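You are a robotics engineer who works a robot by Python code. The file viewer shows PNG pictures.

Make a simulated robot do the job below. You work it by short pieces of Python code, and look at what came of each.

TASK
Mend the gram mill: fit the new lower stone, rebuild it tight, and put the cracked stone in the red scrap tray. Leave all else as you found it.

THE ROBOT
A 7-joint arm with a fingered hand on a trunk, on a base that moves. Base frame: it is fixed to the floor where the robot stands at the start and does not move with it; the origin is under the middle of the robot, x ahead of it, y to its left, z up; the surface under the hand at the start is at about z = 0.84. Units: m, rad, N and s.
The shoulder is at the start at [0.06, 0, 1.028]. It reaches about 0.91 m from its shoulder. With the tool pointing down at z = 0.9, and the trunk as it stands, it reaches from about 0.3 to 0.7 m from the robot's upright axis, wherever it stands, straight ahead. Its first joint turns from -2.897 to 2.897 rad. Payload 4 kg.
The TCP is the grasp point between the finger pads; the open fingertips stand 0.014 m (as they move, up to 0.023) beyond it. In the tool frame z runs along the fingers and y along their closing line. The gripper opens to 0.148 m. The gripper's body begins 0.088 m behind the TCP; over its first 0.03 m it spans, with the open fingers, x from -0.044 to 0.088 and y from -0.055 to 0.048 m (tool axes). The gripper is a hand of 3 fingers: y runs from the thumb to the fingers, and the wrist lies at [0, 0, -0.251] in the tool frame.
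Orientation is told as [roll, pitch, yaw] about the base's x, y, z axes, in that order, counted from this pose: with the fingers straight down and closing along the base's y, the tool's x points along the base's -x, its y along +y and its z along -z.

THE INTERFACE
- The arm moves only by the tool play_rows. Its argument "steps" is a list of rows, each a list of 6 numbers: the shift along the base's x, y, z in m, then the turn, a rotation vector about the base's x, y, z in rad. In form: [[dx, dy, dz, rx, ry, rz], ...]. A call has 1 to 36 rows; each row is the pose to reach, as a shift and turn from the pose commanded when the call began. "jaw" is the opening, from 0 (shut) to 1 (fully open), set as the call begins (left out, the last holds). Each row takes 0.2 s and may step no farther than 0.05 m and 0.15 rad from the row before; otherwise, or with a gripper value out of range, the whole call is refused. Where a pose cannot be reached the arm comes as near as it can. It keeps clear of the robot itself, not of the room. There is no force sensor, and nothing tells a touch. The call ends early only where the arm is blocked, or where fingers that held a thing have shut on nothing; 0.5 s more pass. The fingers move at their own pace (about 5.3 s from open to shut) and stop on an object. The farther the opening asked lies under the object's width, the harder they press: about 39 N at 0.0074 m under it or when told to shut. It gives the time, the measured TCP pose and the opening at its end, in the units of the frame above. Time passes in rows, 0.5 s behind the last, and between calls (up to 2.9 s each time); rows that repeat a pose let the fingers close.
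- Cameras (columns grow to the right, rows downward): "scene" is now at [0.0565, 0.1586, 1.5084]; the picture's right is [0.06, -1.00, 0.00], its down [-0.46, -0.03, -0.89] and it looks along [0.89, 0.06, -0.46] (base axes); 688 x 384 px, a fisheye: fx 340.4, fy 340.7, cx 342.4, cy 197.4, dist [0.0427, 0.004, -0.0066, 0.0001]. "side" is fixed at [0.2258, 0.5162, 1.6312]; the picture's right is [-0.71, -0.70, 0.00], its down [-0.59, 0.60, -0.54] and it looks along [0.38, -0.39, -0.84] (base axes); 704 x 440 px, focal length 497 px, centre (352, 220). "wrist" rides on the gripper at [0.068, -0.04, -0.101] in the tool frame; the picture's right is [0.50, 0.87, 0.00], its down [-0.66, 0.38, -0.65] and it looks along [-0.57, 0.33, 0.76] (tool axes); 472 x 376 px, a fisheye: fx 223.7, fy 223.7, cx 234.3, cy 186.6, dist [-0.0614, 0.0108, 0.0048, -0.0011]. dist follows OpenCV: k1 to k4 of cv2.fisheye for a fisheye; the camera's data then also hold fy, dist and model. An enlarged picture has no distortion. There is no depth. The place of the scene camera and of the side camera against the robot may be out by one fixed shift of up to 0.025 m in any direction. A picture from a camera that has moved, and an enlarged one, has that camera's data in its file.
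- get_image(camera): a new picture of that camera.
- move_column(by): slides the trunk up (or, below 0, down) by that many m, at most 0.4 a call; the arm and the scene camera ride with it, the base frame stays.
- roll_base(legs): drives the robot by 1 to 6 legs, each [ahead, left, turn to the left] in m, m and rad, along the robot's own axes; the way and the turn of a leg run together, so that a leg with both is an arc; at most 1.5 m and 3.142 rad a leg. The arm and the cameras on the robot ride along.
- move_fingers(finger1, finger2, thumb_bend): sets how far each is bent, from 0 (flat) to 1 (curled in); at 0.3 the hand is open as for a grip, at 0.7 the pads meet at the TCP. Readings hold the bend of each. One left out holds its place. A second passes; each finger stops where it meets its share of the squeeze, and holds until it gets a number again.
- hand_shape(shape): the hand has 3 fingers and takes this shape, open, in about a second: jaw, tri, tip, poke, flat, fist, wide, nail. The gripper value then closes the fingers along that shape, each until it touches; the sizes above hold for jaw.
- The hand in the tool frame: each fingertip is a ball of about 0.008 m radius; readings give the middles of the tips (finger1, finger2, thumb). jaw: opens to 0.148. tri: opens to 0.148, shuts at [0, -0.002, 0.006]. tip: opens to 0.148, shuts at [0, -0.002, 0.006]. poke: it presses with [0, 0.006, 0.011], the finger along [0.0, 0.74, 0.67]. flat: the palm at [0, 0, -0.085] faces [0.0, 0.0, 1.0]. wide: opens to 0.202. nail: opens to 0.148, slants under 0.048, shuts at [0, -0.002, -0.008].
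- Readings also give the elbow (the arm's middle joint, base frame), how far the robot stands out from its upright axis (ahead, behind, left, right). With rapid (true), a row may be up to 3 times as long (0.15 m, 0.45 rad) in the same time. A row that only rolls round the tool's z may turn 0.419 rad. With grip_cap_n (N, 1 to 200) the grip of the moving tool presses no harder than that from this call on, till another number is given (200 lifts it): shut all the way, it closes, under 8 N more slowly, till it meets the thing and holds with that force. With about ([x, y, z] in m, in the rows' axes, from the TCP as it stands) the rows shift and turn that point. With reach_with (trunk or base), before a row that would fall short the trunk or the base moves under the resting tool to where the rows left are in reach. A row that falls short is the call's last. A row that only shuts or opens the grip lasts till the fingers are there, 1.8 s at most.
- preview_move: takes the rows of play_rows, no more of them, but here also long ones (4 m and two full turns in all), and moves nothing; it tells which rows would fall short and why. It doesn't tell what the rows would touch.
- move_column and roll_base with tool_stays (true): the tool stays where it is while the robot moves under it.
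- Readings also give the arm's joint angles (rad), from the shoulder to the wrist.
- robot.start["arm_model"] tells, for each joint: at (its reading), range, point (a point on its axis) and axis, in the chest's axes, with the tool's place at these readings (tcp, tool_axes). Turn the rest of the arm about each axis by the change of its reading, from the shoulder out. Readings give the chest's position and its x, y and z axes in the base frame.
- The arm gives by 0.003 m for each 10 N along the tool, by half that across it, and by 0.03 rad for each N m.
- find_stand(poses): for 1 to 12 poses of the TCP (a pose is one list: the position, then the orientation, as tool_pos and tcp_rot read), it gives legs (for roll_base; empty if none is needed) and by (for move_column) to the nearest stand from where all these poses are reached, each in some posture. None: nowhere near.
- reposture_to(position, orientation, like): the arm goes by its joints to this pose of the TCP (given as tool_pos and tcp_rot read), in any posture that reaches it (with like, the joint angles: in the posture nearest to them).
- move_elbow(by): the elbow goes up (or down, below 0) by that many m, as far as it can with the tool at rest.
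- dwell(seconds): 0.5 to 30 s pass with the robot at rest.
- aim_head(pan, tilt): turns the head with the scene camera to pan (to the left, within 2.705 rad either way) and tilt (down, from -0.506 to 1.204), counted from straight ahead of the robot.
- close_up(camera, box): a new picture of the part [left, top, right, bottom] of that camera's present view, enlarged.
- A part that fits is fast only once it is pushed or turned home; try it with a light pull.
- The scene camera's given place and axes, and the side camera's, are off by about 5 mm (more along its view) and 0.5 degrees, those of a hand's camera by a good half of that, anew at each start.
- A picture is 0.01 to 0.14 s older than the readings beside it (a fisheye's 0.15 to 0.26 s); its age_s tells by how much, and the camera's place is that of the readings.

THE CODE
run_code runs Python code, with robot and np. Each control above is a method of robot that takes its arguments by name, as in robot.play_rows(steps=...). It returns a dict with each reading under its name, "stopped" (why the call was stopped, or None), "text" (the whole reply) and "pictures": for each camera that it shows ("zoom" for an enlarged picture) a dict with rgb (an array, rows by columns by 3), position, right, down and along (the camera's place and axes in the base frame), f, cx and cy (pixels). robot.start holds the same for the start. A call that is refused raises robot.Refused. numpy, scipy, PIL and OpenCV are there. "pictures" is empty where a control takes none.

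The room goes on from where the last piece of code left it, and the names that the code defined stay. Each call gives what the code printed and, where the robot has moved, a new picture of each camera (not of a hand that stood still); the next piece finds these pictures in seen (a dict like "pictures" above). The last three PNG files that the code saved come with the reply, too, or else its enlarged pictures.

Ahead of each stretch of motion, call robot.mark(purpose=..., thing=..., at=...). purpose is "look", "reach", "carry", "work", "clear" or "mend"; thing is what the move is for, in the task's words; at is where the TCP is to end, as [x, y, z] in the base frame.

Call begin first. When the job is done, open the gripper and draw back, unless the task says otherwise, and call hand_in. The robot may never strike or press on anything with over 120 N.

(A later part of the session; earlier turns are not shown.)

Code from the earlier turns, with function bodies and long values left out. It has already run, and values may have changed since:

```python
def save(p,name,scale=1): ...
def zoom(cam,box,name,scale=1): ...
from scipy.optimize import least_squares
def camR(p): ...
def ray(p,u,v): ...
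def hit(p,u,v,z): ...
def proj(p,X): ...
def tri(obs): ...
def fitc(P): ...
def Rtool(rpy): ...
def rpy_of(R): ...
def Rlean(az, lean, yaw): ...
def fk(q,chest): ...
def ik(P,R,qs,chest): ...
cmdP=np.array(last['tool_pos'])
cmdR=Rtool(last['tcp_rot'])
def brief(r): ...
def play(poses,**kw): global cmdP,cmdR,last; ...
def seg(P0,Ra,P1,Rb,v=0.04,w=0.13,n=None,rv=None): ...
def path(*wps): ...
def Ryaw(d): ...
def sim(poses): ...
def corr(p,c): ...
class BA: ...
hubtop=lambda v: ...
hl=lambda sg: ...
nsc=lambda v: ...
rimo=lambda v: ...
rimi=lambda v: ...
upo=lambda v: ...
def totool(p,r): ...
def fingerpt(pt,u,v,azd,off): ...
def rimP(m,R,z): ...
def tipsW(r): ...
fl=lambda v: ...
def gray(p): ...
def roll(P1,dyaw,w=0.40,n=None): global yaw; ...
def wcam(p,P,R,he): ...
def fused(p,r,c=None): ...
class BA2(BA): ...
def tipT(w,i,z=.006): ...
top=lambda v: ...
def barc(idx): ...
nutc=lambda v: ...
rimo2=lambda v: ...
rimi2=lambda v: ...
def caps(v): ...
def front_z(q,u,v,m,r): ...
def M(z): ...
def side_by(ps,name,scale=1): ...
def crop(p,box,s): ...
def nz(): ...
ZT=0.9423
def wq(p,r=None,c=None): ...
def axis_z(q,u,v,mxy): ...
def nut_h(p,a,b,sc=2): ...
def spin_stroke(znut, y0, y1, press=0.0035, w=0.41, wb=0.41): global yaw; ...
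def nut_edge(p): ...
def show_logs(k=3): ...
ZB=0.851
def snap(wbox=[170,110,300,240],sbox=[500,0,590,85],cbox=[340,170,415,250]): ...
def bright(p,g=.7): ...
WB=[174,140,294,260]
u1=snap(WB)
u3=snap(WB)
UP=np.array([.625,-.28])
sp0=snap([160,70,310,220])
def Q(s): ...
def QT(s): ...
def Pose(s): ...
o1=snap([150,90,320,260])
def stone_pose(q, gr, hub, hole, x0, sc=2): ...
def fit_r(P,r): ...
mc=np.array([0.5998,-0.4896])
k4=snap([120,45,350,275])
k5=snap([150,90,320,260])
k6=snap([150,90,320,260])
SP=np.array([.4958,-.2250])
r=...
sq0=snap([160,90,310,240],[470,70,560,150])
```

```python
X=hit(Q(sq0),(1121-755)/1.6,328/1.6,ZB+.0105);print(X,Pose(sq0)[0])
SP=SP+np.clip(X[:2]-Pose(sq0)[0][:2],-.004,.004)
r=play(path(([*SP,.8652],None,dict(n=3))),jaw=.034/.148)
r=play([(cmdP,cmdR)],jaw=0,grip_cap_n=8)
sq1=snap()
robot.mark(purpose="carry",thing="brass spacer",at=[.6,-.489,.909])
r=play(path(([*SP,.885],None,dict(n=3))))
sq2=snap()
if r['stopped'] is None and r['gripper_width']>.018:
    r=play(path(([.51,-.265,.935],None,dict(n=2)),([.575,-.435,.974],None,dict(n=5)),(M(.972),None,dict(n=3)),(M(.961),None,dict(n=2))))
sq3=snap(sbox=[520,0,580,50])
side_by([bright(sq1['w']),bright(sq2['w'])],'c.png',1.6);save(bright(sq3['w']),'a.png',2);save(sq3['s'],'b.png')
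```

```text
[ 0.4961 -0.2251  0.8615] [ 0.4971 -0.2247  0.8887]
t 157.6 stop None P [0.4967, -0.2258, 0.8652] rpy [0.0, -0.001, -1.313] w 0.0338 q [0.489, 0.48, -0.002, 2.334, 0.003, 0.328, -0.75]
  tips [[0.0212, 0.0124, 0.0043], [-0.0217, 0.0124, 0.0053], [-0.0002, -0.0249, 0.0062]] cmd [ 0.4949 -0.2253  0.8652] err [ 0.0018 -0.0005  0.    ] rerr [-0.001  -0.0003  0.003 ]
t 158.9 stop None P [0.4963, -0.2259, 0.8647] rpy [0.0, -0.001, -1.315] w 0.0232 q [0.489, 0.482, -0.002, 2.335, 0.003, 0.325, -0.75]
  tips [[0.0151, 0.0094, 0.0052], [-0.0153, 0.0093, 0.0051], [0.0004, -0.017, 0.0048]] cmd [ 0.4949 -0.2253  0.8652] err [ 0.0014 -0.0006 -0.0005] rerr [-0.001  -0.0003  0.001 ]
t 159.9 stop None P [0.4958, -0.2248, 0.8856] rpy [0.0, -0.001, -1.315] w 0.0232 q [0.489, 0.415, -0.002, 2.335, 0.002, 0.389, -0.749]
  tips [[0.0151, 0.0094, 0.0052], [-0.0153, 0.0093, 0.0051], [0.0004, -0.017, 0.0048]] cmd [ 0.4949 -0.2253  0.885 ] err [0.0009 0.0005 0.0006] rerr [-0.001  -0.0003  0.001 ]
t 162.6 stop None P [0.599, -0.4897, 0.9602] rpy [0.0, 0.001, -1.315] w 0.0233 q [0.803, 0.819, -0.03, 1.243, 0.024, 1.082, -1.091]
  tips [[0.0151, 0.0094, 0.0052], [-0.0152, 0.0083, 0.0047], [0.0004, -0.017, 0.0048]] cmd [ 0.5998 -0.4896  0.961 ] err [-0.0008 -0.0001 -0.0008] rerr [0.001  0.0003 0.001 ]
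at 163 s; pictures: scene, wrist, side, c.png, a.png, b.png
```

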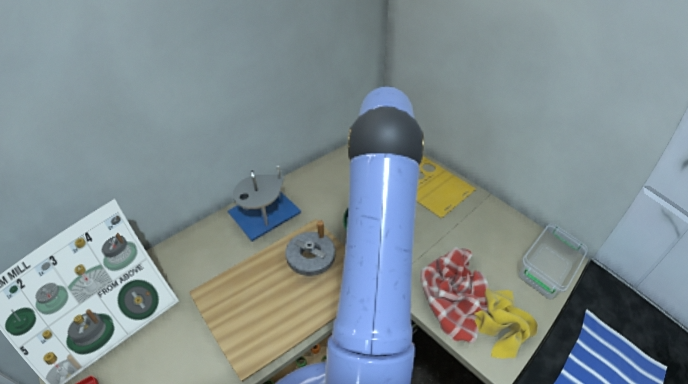

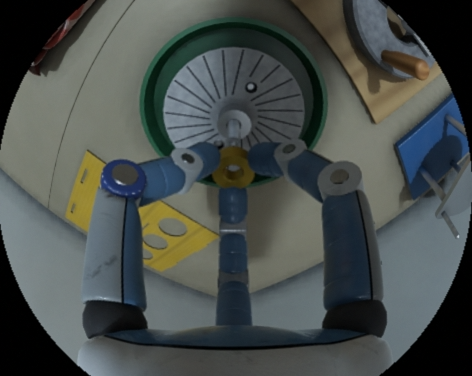

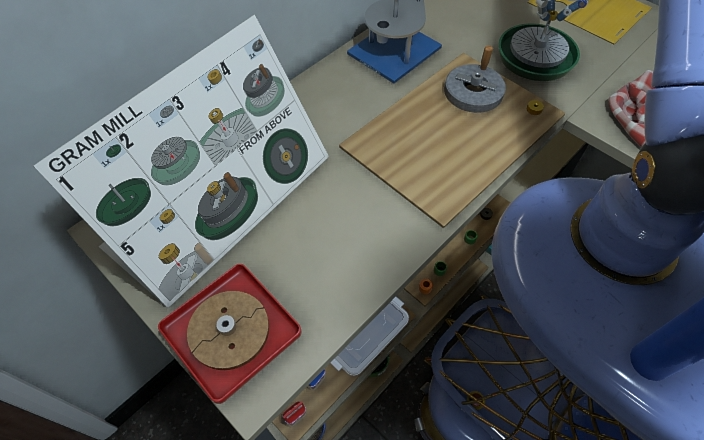

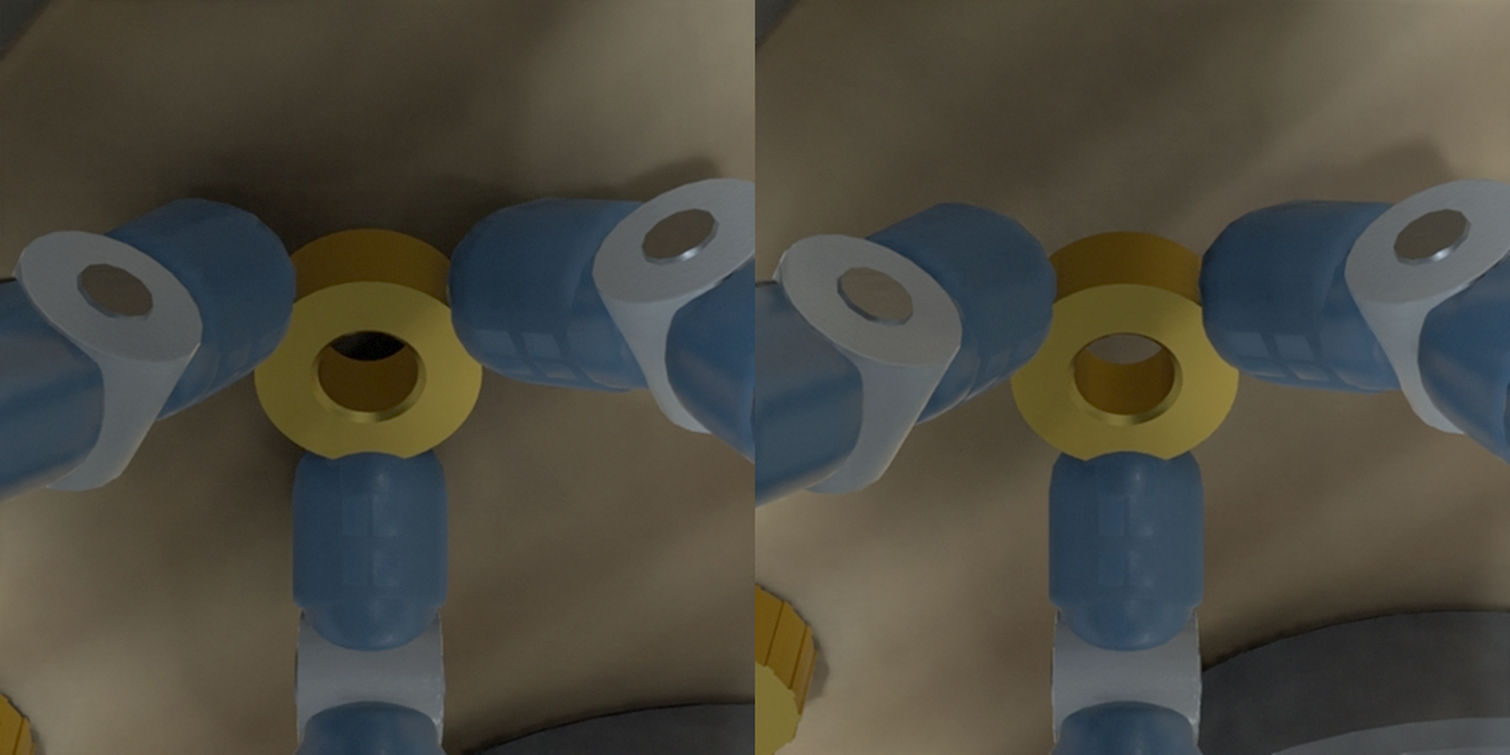

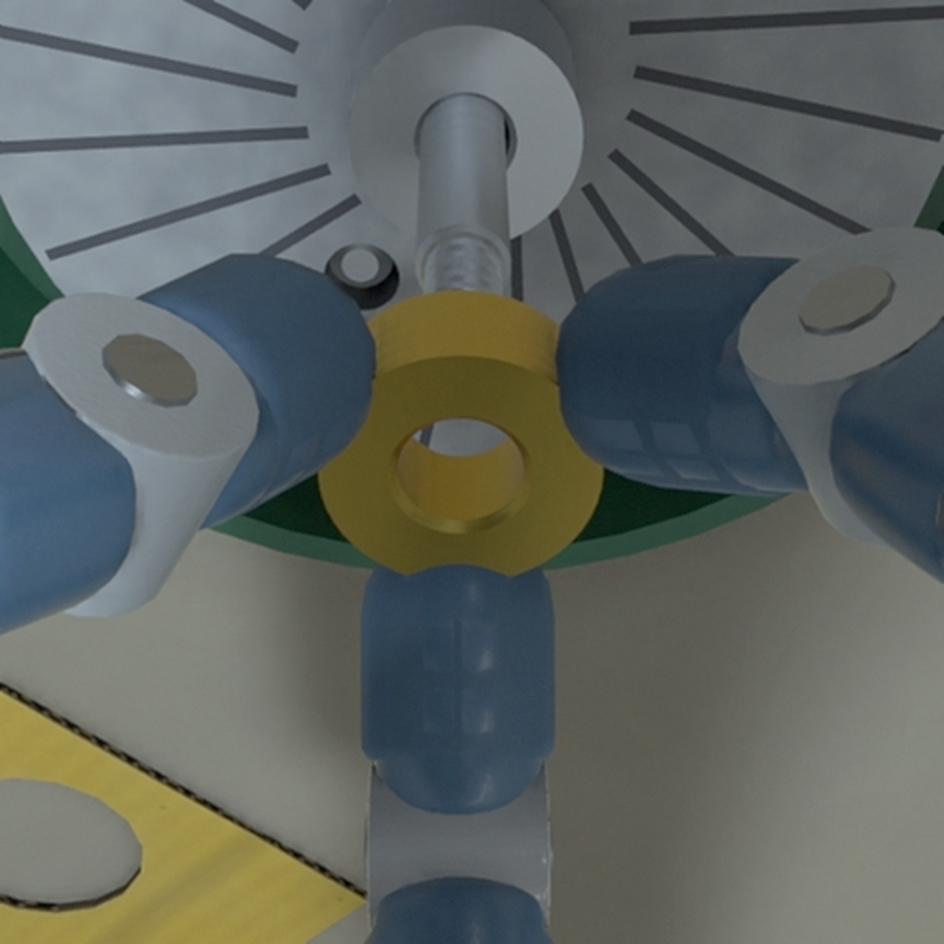

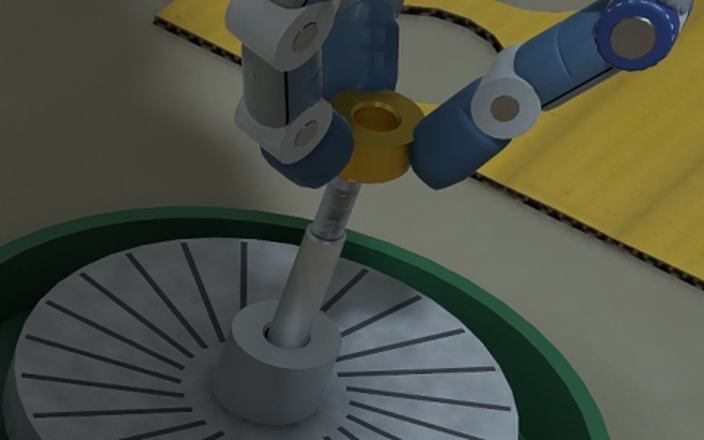

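```python
q=Q(sq3);Pf=Pose(sq3)[0]
Xs=hit(q,461/2,474/2,Pf[2]-.0035);X1=hit(q,464/2,137/2,.896);X2=hit(q,463/2,268/2,.9265);print(Pf,Xs,X1,X2)
print('spacer dia',np.linalg.norm(hit(q,319/2,470/2,Pf[2]-.0035)-hit(q,603/2,470/2,Pf[2]-.0035)))
dd=np.clip((X1+X2)[:2]/2-Xs[:2],-.003,.003);print(dd)
ms=mc+dd*.8
r=play(path(([*ms,.958],None,dict(n=1)),([*ms,.945],None,dict(n=4))))
sq4=snap(sbox=[520,0,580,50])
if r['stopped'] is None and r['tool_pos'][2]<.9475:
    r=play(path(([*ms,.933],None,dict(n=4))))
    if r['stopped'] is None and r['tool_pos'][2]<.9355:
        r=play(path(([*ms,.913],None,dict(n=4)),([*ms,.9065],None,dict(n=3))))
sq5=snap(sbox=[520,0,580,50])
side_by([bright(sq4['w']),bright(sq5['w'])],'a.png',1.6);side_by([sq4['s'],sq5['s']],'b.png')
```

```text
[ 0.5997 -0.4899  0.9607] [ 0.6006 -0.4912  0.9572] [ 0.5989 -0.4889  0.896 ] [ 0.5988 -0.4891  0.9265]
spacer dia 0.02445561502429923
[-0.0017  0.0021]
t 163.9 stop None P [0.5995, -0.4886, 0.9449] rpy [0.0, -0.001, -1.315] w 0.0233 q [0.801, 0.834, -0.028, 1.265, 0.024, 1.042, -1.089]
  tips [[0.0151, 0.0094, 0.0052], [-0.0147, 0.0094, 0.0049], [0.0004, -0.017, 0.0048]] cmd [ 0.5984 -0.4879  0.945 ] err [ 0.0011 -0.0007 -0.0001] rerr [-0.001  -0.0003  0.001 ]
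t 165.2 stop None P [0.6003, -0.4888, 0.933] rpy [0.001, -0.003, -1.315] w 0.0235 q [0.803, 0.85, -0.028, 1.276, 0.024, 1.014, -1.091]
  tips [[0.0151, 0.0094, 0.0052], [-0.0147, 0.0094, 0.0049], [0.0004, -0.017, 0.0048]] cmd [ 0.5984 -0.4879  0.933 ] err [ 0.0019 -0.0009  0.    ] rerr [-0.0027 -0.0017  0.001 ]
t 167.0 stop None P [0.6001, -0.4894, 0.908] rpy [0.0, -0.003, -1.315] w 0.0218 q [0.803, 0.892, -0.026, 1.281, 0.024, 0.967, -1.089]
  tips [[0.0151, 0.0094, 0.0052], [-0.0147, 0.0094, 0.0049], [0.0004, -0.017, 0.0048]] cmd [ 0.5984 -0.4879  0.9065] err [ 0.0017 -0.0015  0.0015] rerr [-0.0029 -0.0008  0.001 ]
at 167 s; pictures: scene, wrist, side, a.png, b.png
```

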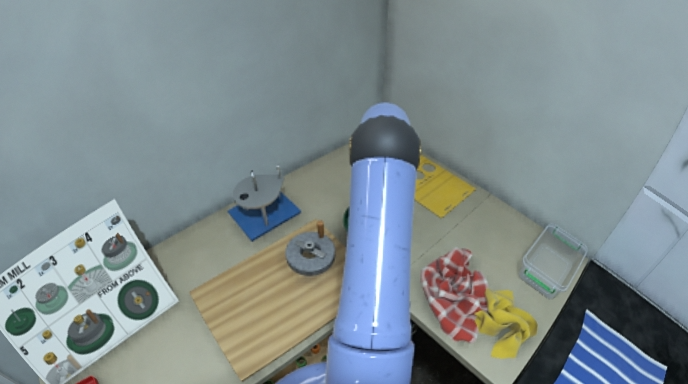

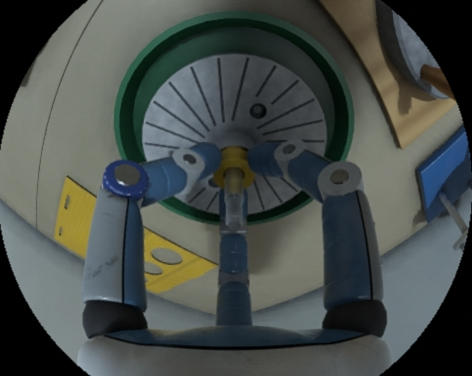

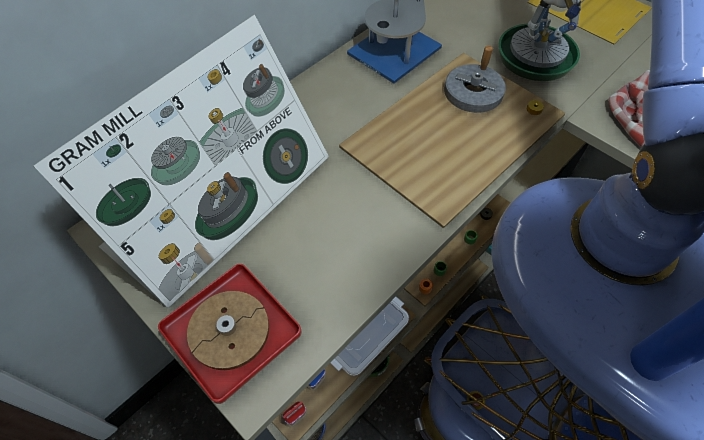

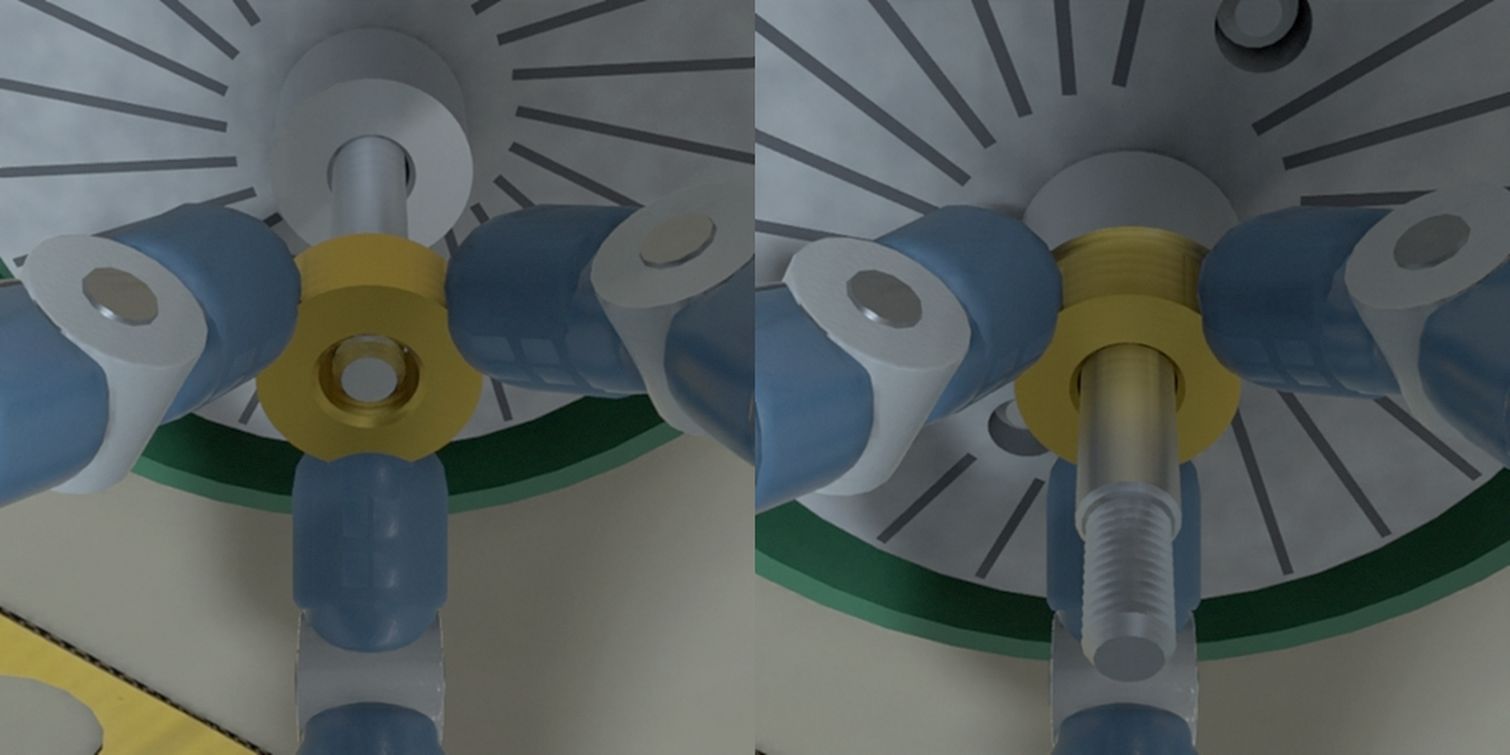

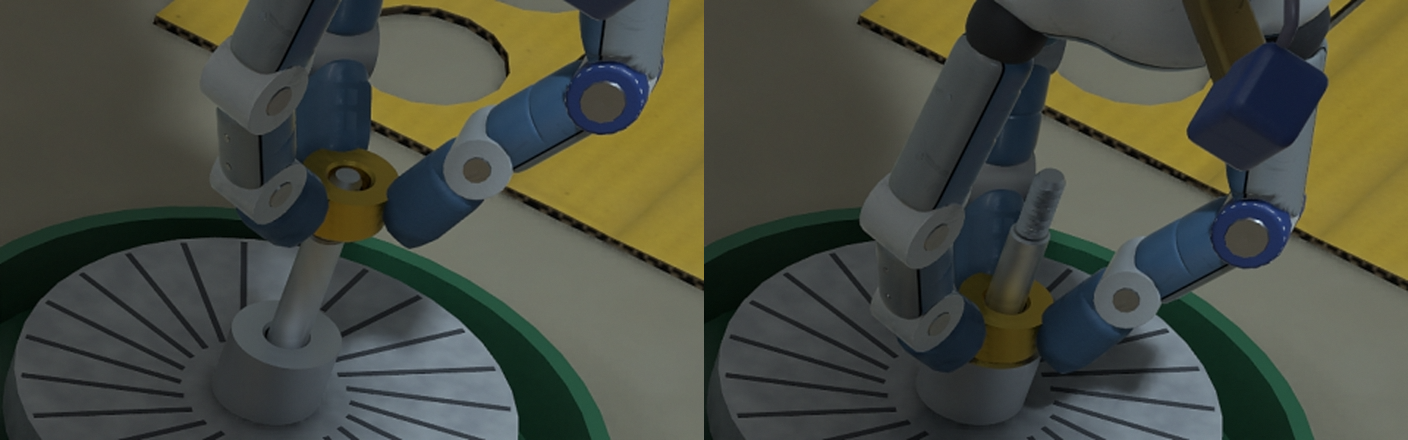

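```python
robot.mark(purpose="clear",thing="brass spacer",at=[.6,-.489,.97])
r=play([(np.r_[ms,.909],cmdR)]*3+seg(np.r_[ms,.909],cmdR,np.r_[ms,.935],cmdR,n=2),jaw=1.0)
sq6=snap([160,70,310,220],sbox=[520,0,580,50])
robot.mark(purpose="reach",thing="upper stone",at=[.626,-.28,.868])
r=play(path(([*ms,.968],Ryaw(-72),dict(n=2)),([.605,-.45,.978],Ryaw(-66),dict(n=2)),([.622,-.31,.975],Ryaw(-46),dict(n=5)),([*UP,.955],Ryaw(-43),dict(n=3)),([*UP,.905],None,dict(n=4))));yaw=-43.
v0=snap([100,20,370,290],[430,40,520,130])
save(bright(v0['w']),'a.png',2);side_by([bright(sp0['w']),bright(sq6['w'])],'c.png',1.6);save(v0['s'],'b.png')
```

```text
t 168.5 stop None P [0.5998, -0.4886, 0.9353] rpy [0.0, -0.001, -1.315] w 0.0957 q [0.803, 0.848, -0.026, 1.269, 0.023, 1.023, -1.089]
  tips [[0.0482, 0.0279, 0.0057], [-0.0482, 0.0275, 0.0058], [-0.0002, -0.0563, 0.0062]] cmd [ 0.5984 -0.4879  0.935 ] err [ 0.0014 -0.0007  0.0003] rerr [-0.001  -0.0003  0.001 ]
t 172.4 stop None P [0.6287, -0.28, 0.9049] rpy [-0.005, 0.001, -0.753] w 0.1477 q [0.55, 0.641, 0.115, 1.791, -0.11, 0.717, -1.192]
  tips [[0.0711, 0.0413, 0.0055], [-0.0707, 0.0408, 0.0062], [-0.0005, -0.0823, 0.0055]] cmd [ 0.625 -0.28   0.905] err [ 0.0037  0.     -0.0001] rerr [-0.003   0.0041 -0.0025]
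at 172 s; pictures: scene, wrist, side, a.png, c.png, b.png
```

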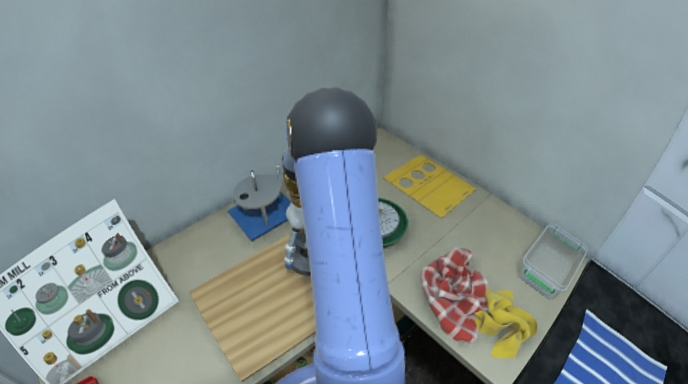

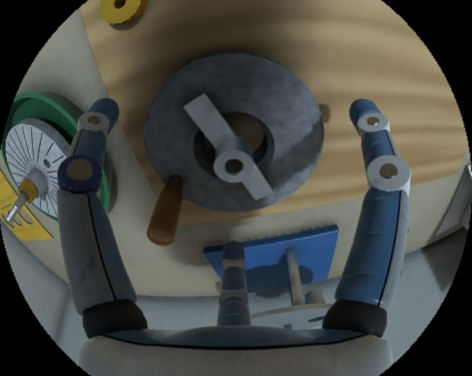

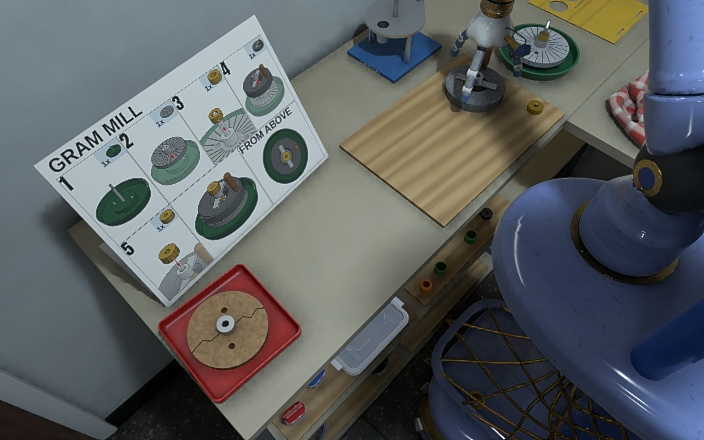

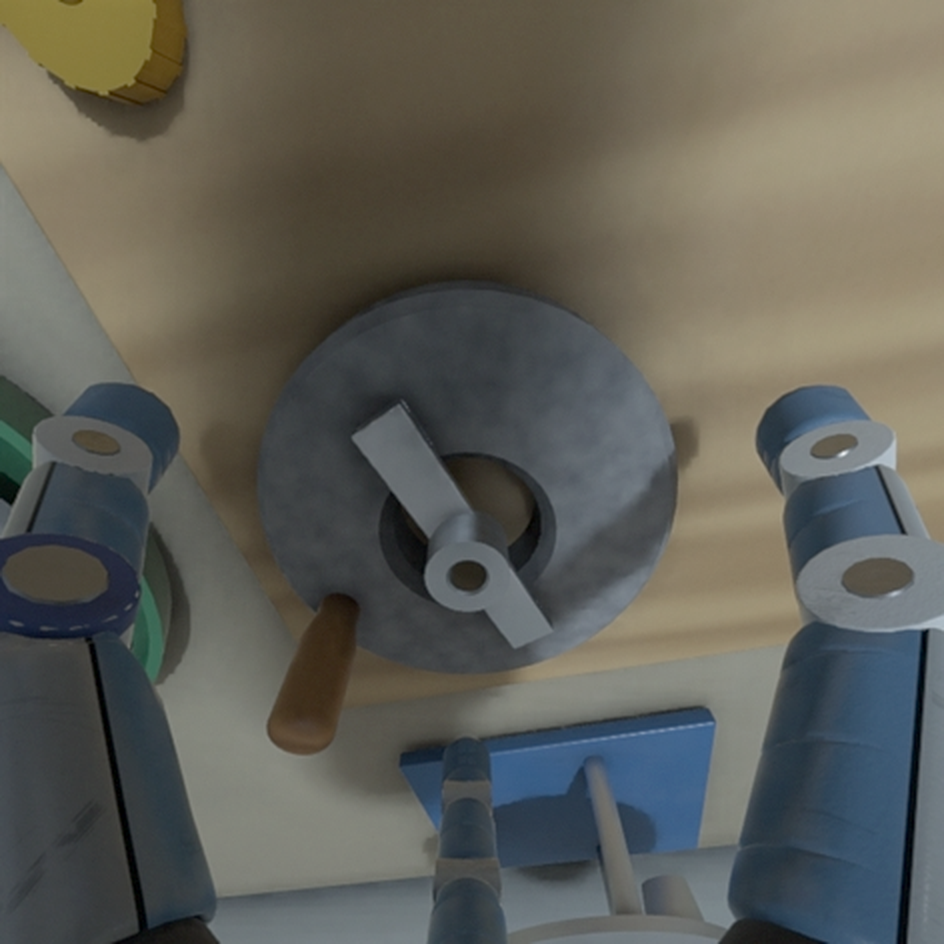

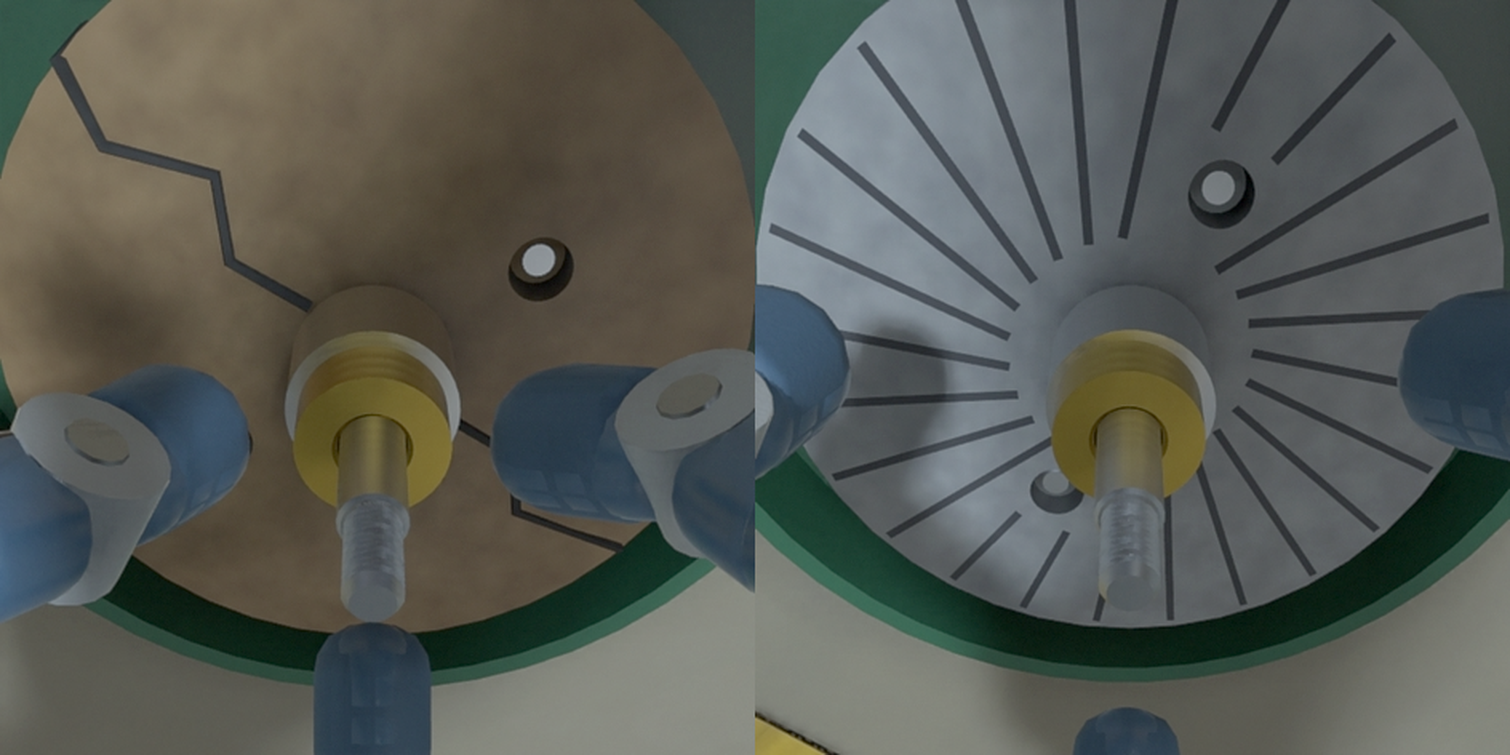

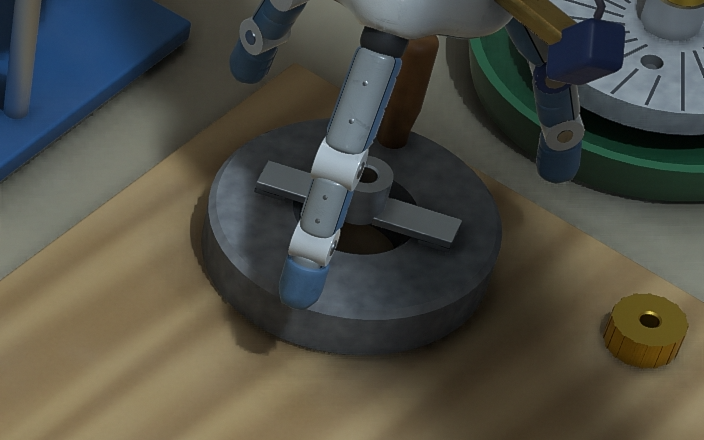

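```python
q=Q(v0);Pf=Pose(v0)[0]
bc=np.array([hit(q,u/2,v/2,ZB+.0297) for u,v in [(351,438),(401,403),(553,629),(514,648)]]);Xh=hit(q,467.5/2,577/2,ZB+.0467)
print(Pf,bc.mean(0),Xh,np.linalg.norm(bc[0]-bc[3]),np.linalg.norm(bc[1]-bc[2]))
UP2=UP+np.clip((bc.mean(0)+Xh)[:2]/2-Pf[:2],-.004,.004);print(UP2)
r=play(path(([*UP2,.8675],None,dict(n=4))))
r=play([(cmdP,cmdR)],jaw=0,grip_cap_n=25)
v1=snap(WB)
robot.mark(purpose="carry",thing="upper stone",at=[.6,-.489,.897])
mc=np.array([.599,-.489])
r=play(path(([*UP2,.89],None,dict(n=3)),([.624,-.295,.95],None,dict(n=3)),([.617,-.35,.976],None,dict(n=2)),([.602,-.47,.978],None,dict(n=4)),(M(.974),None,dict(n=2)),(M(.953),None,dict(n=3))))
v2=snap(WB)
side_by([bright(u3['w']),bright(v2['w'])],'a.png',1.6);side_by([bright(u1['w']),bright(v1['w'])],'c.png',1.6);side_by([u3['s'],v2['s']],'b.png')
```

```text
[ 0.6276 -0.2801  0.9051] [ 0.6285 -0.2802  0.8807] [ 0.6272 -0.28    0.8977] 0.08873417916184947 0.08784929223509808
[ 0.6253 -0.28  ]
t 173.5 stop None P [0.6251, -0.2795, 0.8677] rpy [-0.005, 0.001, -0.753] w 0.1477 q [0.543, 0.714, 0.105, 1.801, -0.122, 0.634, -1.182]
  tips [[0.0711, 0.0413, 0.0055], [-0.0707, 0.0408, 0.0062], [-0.0005, -0.0823, 0.0055]] cmd [ 0.6253 -0.28    0.8675] err [-0.0002  0.0005  0.0002] rerr [-0.003   0.0041 -0.0025]
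t 175.6 stop None P [0.6254, -0.2796, 0.8682] rpy [-0.006, -0.001, -0.753] w 0.1228 q [0.539, 0.714, 0.103, 1.801, -0.124, 0.634, -1.178]
  tips [[0.0591, 0.0336, 0.0057], [-0.0607, 0.0357, 0.0062], [-0.0003, -0.0678, 0.0067]] cmd [ 0.6253 -0.28    0.8675] err [0.0001 0.0004 0.0007] rerr [-0.0051  0.0034 -0.0025]
t 179.5 stop None P [0.5992, -0.4891, 0.9531] rpy [-0.005, 0.001, -0.753] w 0.1225 q [0.876, 0.826, 0.099, 1.253, -0.087, 1.066, -1.583]
  tips [[0.0602, 0.0343, 0.0066], [-0.0607, 0.0357, 0.0062], [-0.0003, -0.0678, 0.0067]] cmd [ 0.599 -0.489  0.953] err [ 0.0002 -0.0001  0.0001] rerr [-0.003   0.0041 -0.0025]
at 179 s; pictures: scene, wrist, side, a.png, c.png, b.png
```

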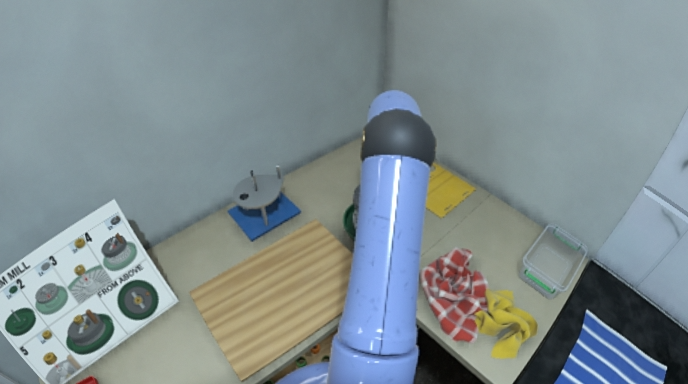

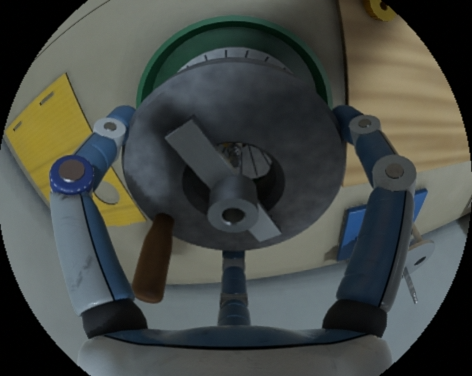

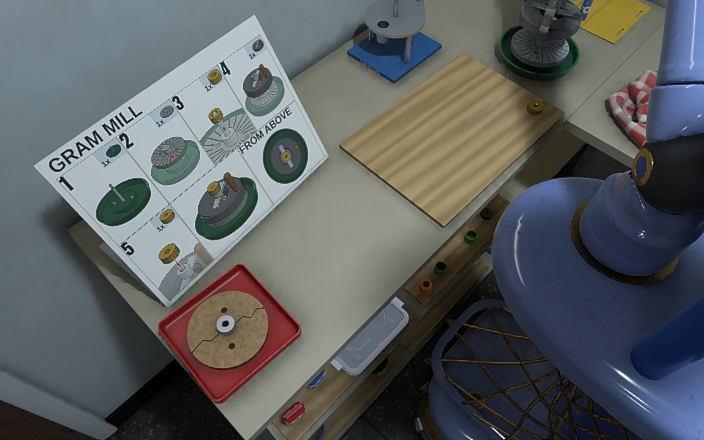

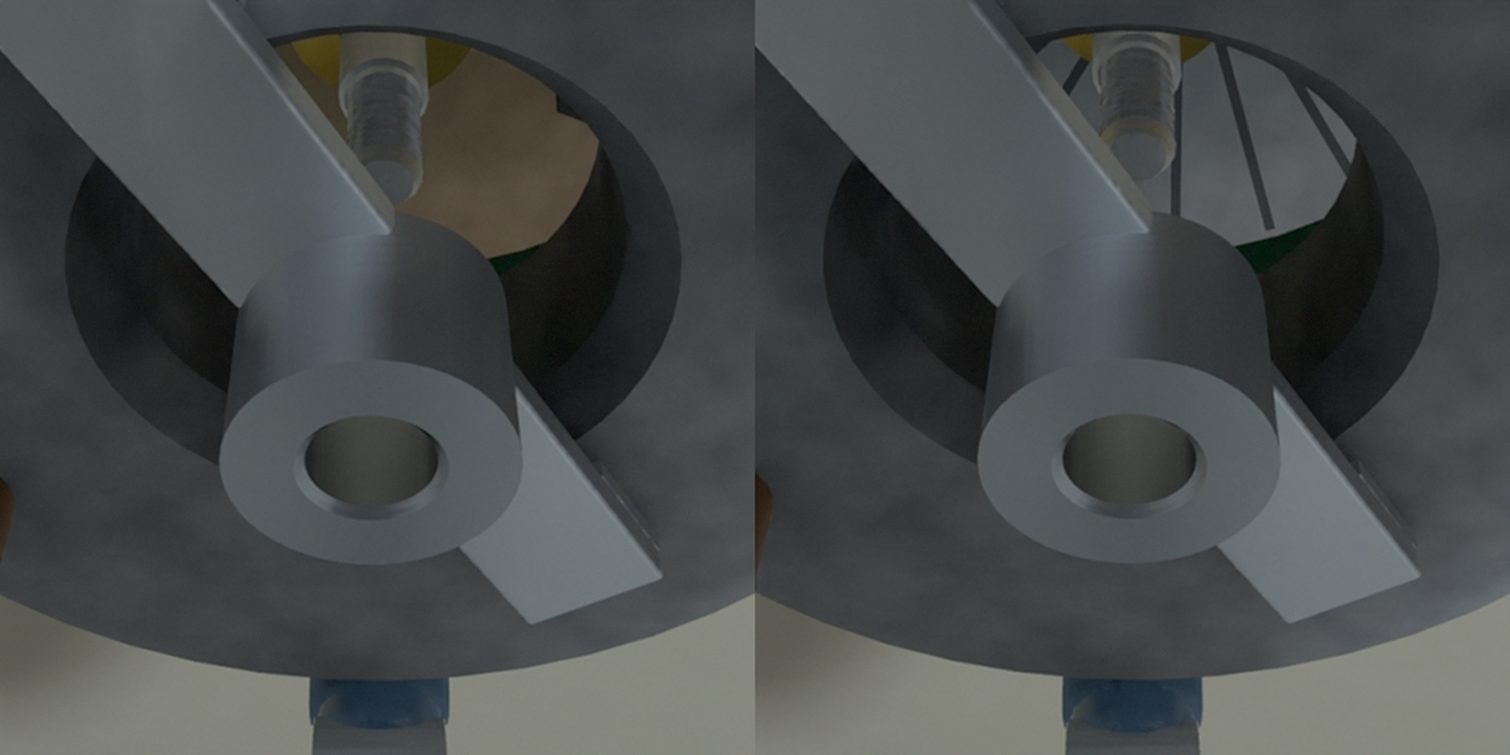

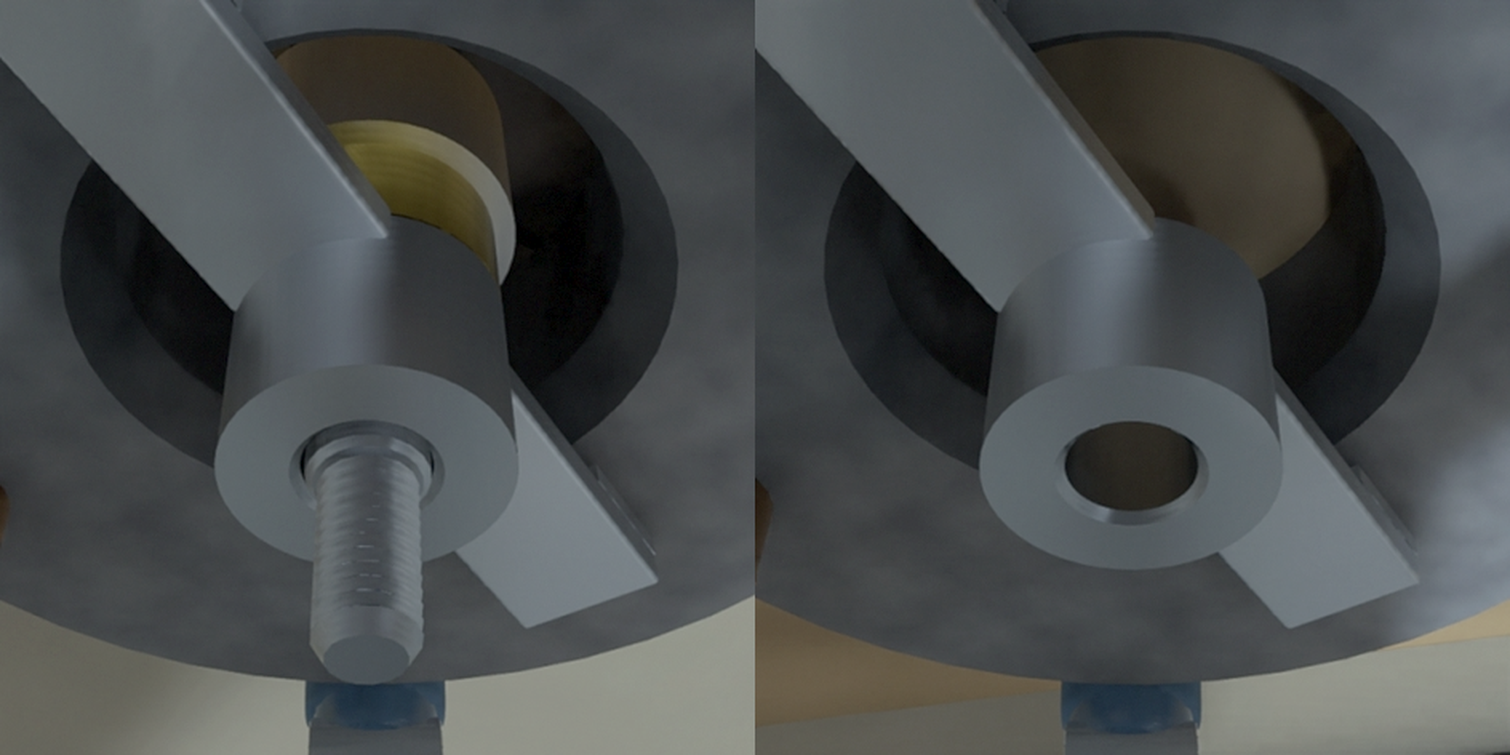

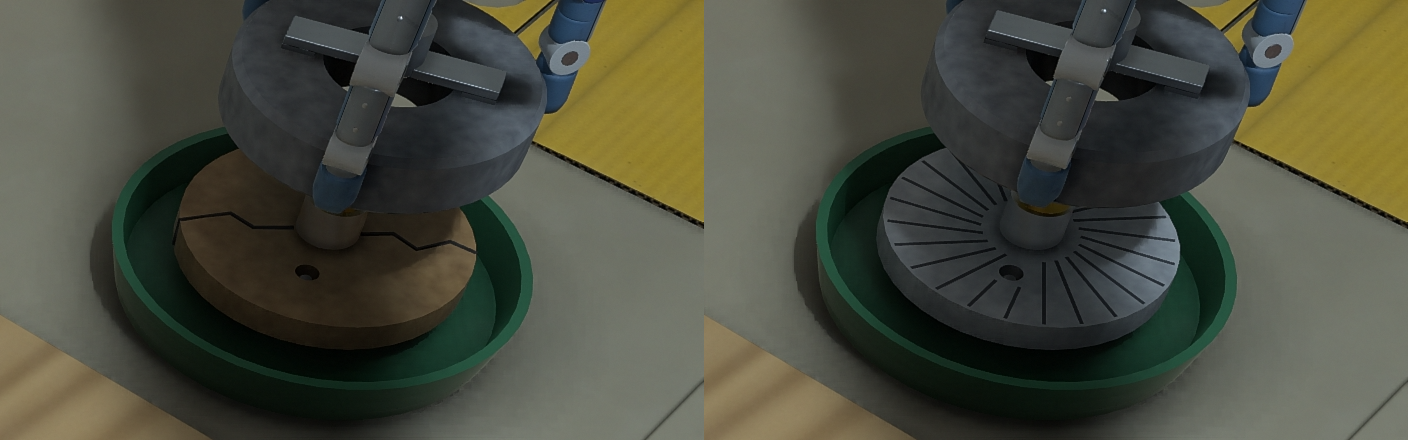

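```python
def hubfit(s,pts,rad,z0,sc=1.6):
    q=Q(s)
    def f(x):
        return np.array([np.linalg.norm(hit(q,u/sc,v/sc,x[2])[:2]-x[:2])-rad for u,v in pts])*1000
    o=least_squares(f,[*Pose(s)[0][:2],z0]);return o.x,o.fun
q=Q(u1);f1=fitc([hit(q,u/1.6,v/1.6,.9267) for u,v in [(215,467),(518,467),(367,364)]+[(262,541),(470,541)]]);print('u1',f1,Pose(u1)[0],hit(q,365/1.6,660/1.6,ZT))
for s,pts,tip in [(u3,[(220,462),(522,462),(371,360),(371,565)],(385,183)),(v2,[(978-755,461),(1280-755,461),(1129-755,358),(1129-755,563)],(1139-755,156))]:
    Pf,Rf=Pose(s);x,e=hubfit(s,pts,f1[1],Pf[2]+.03);print(Pf,Rf[:,2],'hub',x,e,'tip',hit(Q(s),tip[0]/1.6,tip[1]/1.6,ZT))
```

```text
u1 (array([ 0.5999, -0.4896]), np.float64(0.011918256917536665), np.float64(8.019732318705064e-05)) [ 0.599  -0.4885  0.8959] [ 0.6018 -0.49    0.9423]
[ 0.5991 -0.4892  0.9516] [ 0.0003 -0.0011 -1.    ] hub [ 0.6001 -0.49    0.9821] [-0.0616 -0.0616  0.066   0.0559] tip [ 0.6013 -0.4889  0.9423]
[ 0.5994 -0.489   0.9532] [-0.0021 -0.0022 -1.    ] hub [ 0.6005 -0.4895  0.9835] [-0.0382 -0.0382  0.0407  0.0353] tip [ 0.5993 -0.4883  0.9423]
at 179 s; pictures: none, as the robot has not moved
```

```python
mu=mc+[-.0015,.0008]
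r=play(path(([*mu,.937],None,dict(n=3)),([*mu,.922],None,dict(n=4))))
v3=snap(WB)
if r['stopped'] is None and r['tool_pos'][2]<.925:
    r=play(path(([*mu,.908],None,dict(n=4))))
    if r['stopped'] is None and r['tool_pos'][2]<.911:
        robot.mark(purpose="work",thing="upper stone (press home)",at=[.6,-.489,.896])
        r=play(path(([*mu,.898],None,dict(n=2)),([*mu,.890],None,dict(n=3))))
v4=snap(WB)
side_by([bright(u1['w']),bright(v4['w'])],'a.png',1.6);save(bright(v3['w']),'c.png');side_by([u1['s'],v4['s']],'b.png')
```

```text
t 181.2 stop None P [0.5978, -0.489, 0.9197] rpy [-0.005, 0.001, -0.753] w 0.1225 q [0.876, 0.869, 0.096, 1.283, -0.091, 0.993, -1.581]
  tips [[0.0602, 0.0343, 0.0066], [-0.0607, 0.0357, 0.0062], [-0.0003, -0.0678, 0.0067]] cmd [ 0.5975 -0.4882  0.922 ] err [ 0.0003 -0.0008 -0.0023] rerr [-0.003   0.0041 -0.0025]
t 182.2 stop None P [0.5992, -0.4882, 0.9075] rpy [-0.005, 0.001, -0.753] w 0.1226 q [0.874, 0.892, 0.094, 1.285, -0.094, 0.969, -1.58]
  tips [[0.0602, 0.0343, 0.0066], [-0.0607, 0.0357, 0.0062], [-0.0003, -0.0678, 0.0067]] cmd [ 0.5975 -0.4882  0.908 ] err [ 0.0017 -0.     -0.0005] rerr [-0.003   0.0041 -0.0025]
t 183.4 stop None P [0.5992, -0.4894, 0.8963] rpy [-0.005, -0.005, -0.751] w 0.1225 q [0.873, 0.911, 0.093, 1.29, -0.096, 0.941, -1.576]
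  tips [[0.0602, 0.0343, 0.0066], [-0.0607, 0.0357, 0.0062], [-0.0003, -0.0678, 0.0067]] cmd [ 0.5975 -0.4882  0.89  ] err [ 0.0017 -0.0012  0.0063] rerr [-0.0071 -0.0002 -0.0005]
at 183 s; pictures: scene, wrist, side, a.png, c.png, b.png
```

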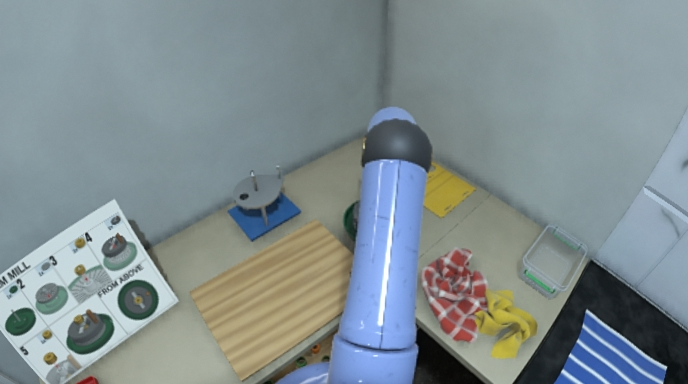

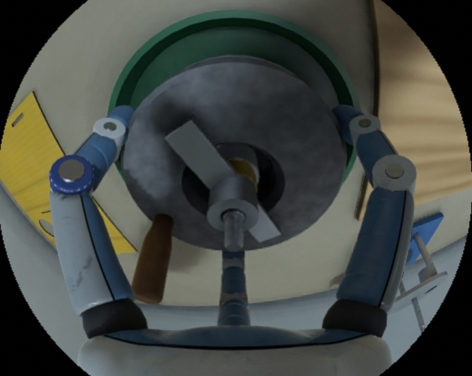

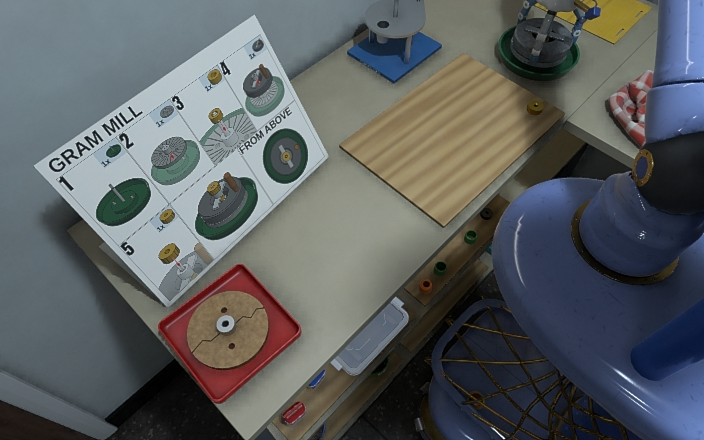

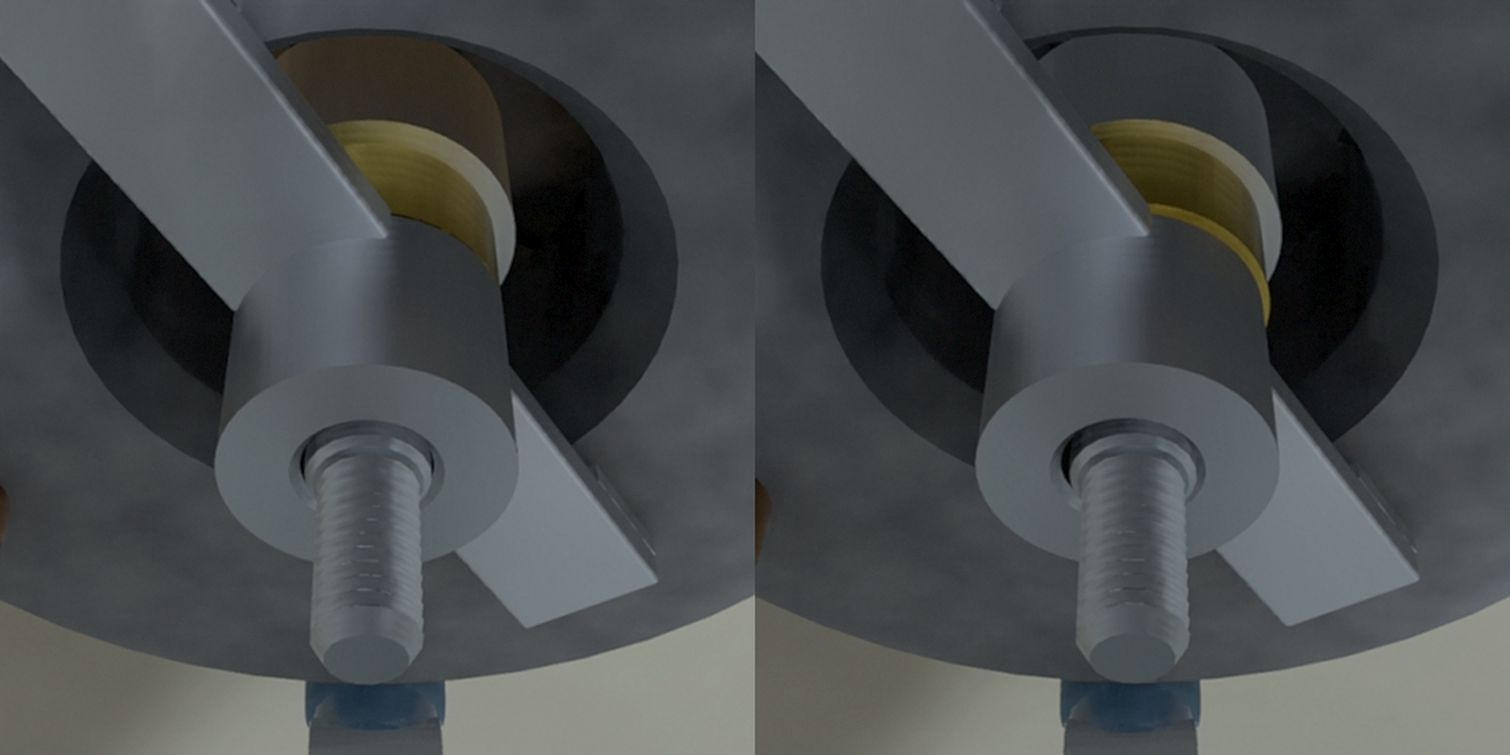

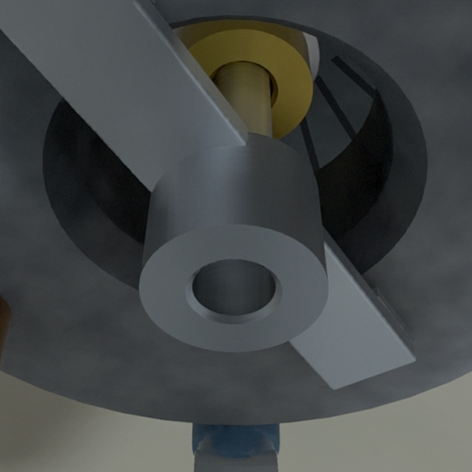

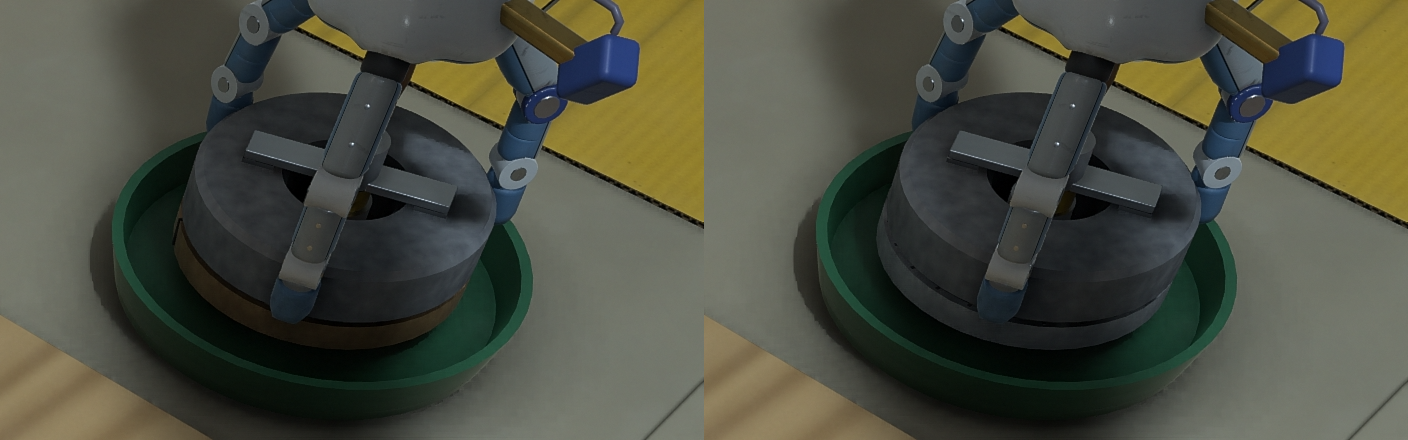

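```python
robot.mark(purpose="clear",thing="upper stone",at=[.6,-.489,.94])
mc=np.array([.5987,-.4888])
r=play([(M(.8965),cmdR)]*5+seg(M(.8965),cmdR,M(.94),cmdR,n=3),jaw=1.0)
v5=snap([160,90,310,240])
robot.mark(purpose="reach",thing="nut of the gram mill",at=[.502,-.326,.865])
NUT=np.array([.5015,-.3255])
r=play(path((M(.975),None,dict(n=2)),([.575,-.45,.982],Ryaw(-38),dict(n=3)),([.515,-.35,.95],Ryaw(-21),dict(n=6)),([*NUT,.925],Ryaw(-16),dict(n=3)),([*NUT,.89],None,dict(n=4))),jaw=.044/.148);yaw=-16.
x0=snap([160,90,310,240],[500,70,580,130])
side_by([bright(v5['w']),bright(x0['w'])],'a.png',1.6)
```

```text
t 185.5 stop None P [0.6002, -0.489, 0.9385] rpy [-0.004, -0.003, -0.751] w 0.1477 q [0.874, 0.841, 0.099, 1.274, -0.091, 1.028, -1.58]
  tips [[0.0711, 0.0412, 0.006], [-0.0714, 0.0402, 0.0055], [0.0001, -0.0824, 0.006]] cmd [ 0.5987 -0.4888  0.94  ] err [ 0.0015 -0.0002 -0.0015] rerr [-0.005   0.0005 -0.0005]
t 189.4 stop None P [0.5023, -0.3261, 0.8887] rpy [-0.001, 0.002, -0.281] w 0.0436 q [0.88, 0.522, 0.194, 2.112, -0.197, 0.524, -1.826]
  tips [[0.0263, 0.015, 0.0068], [-0.0255, 0.0149, 0.0066], [-0.0001, -0.0302, 0.0062]] cmd [ 0.5015 -0.3255  0.89  ] err [ 0.0008 -0.0006 -0.0013] rerr [-0.0004  0.0022 -0.0017]
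at 189 s; pictures: scene, wrist, side, a.png
```

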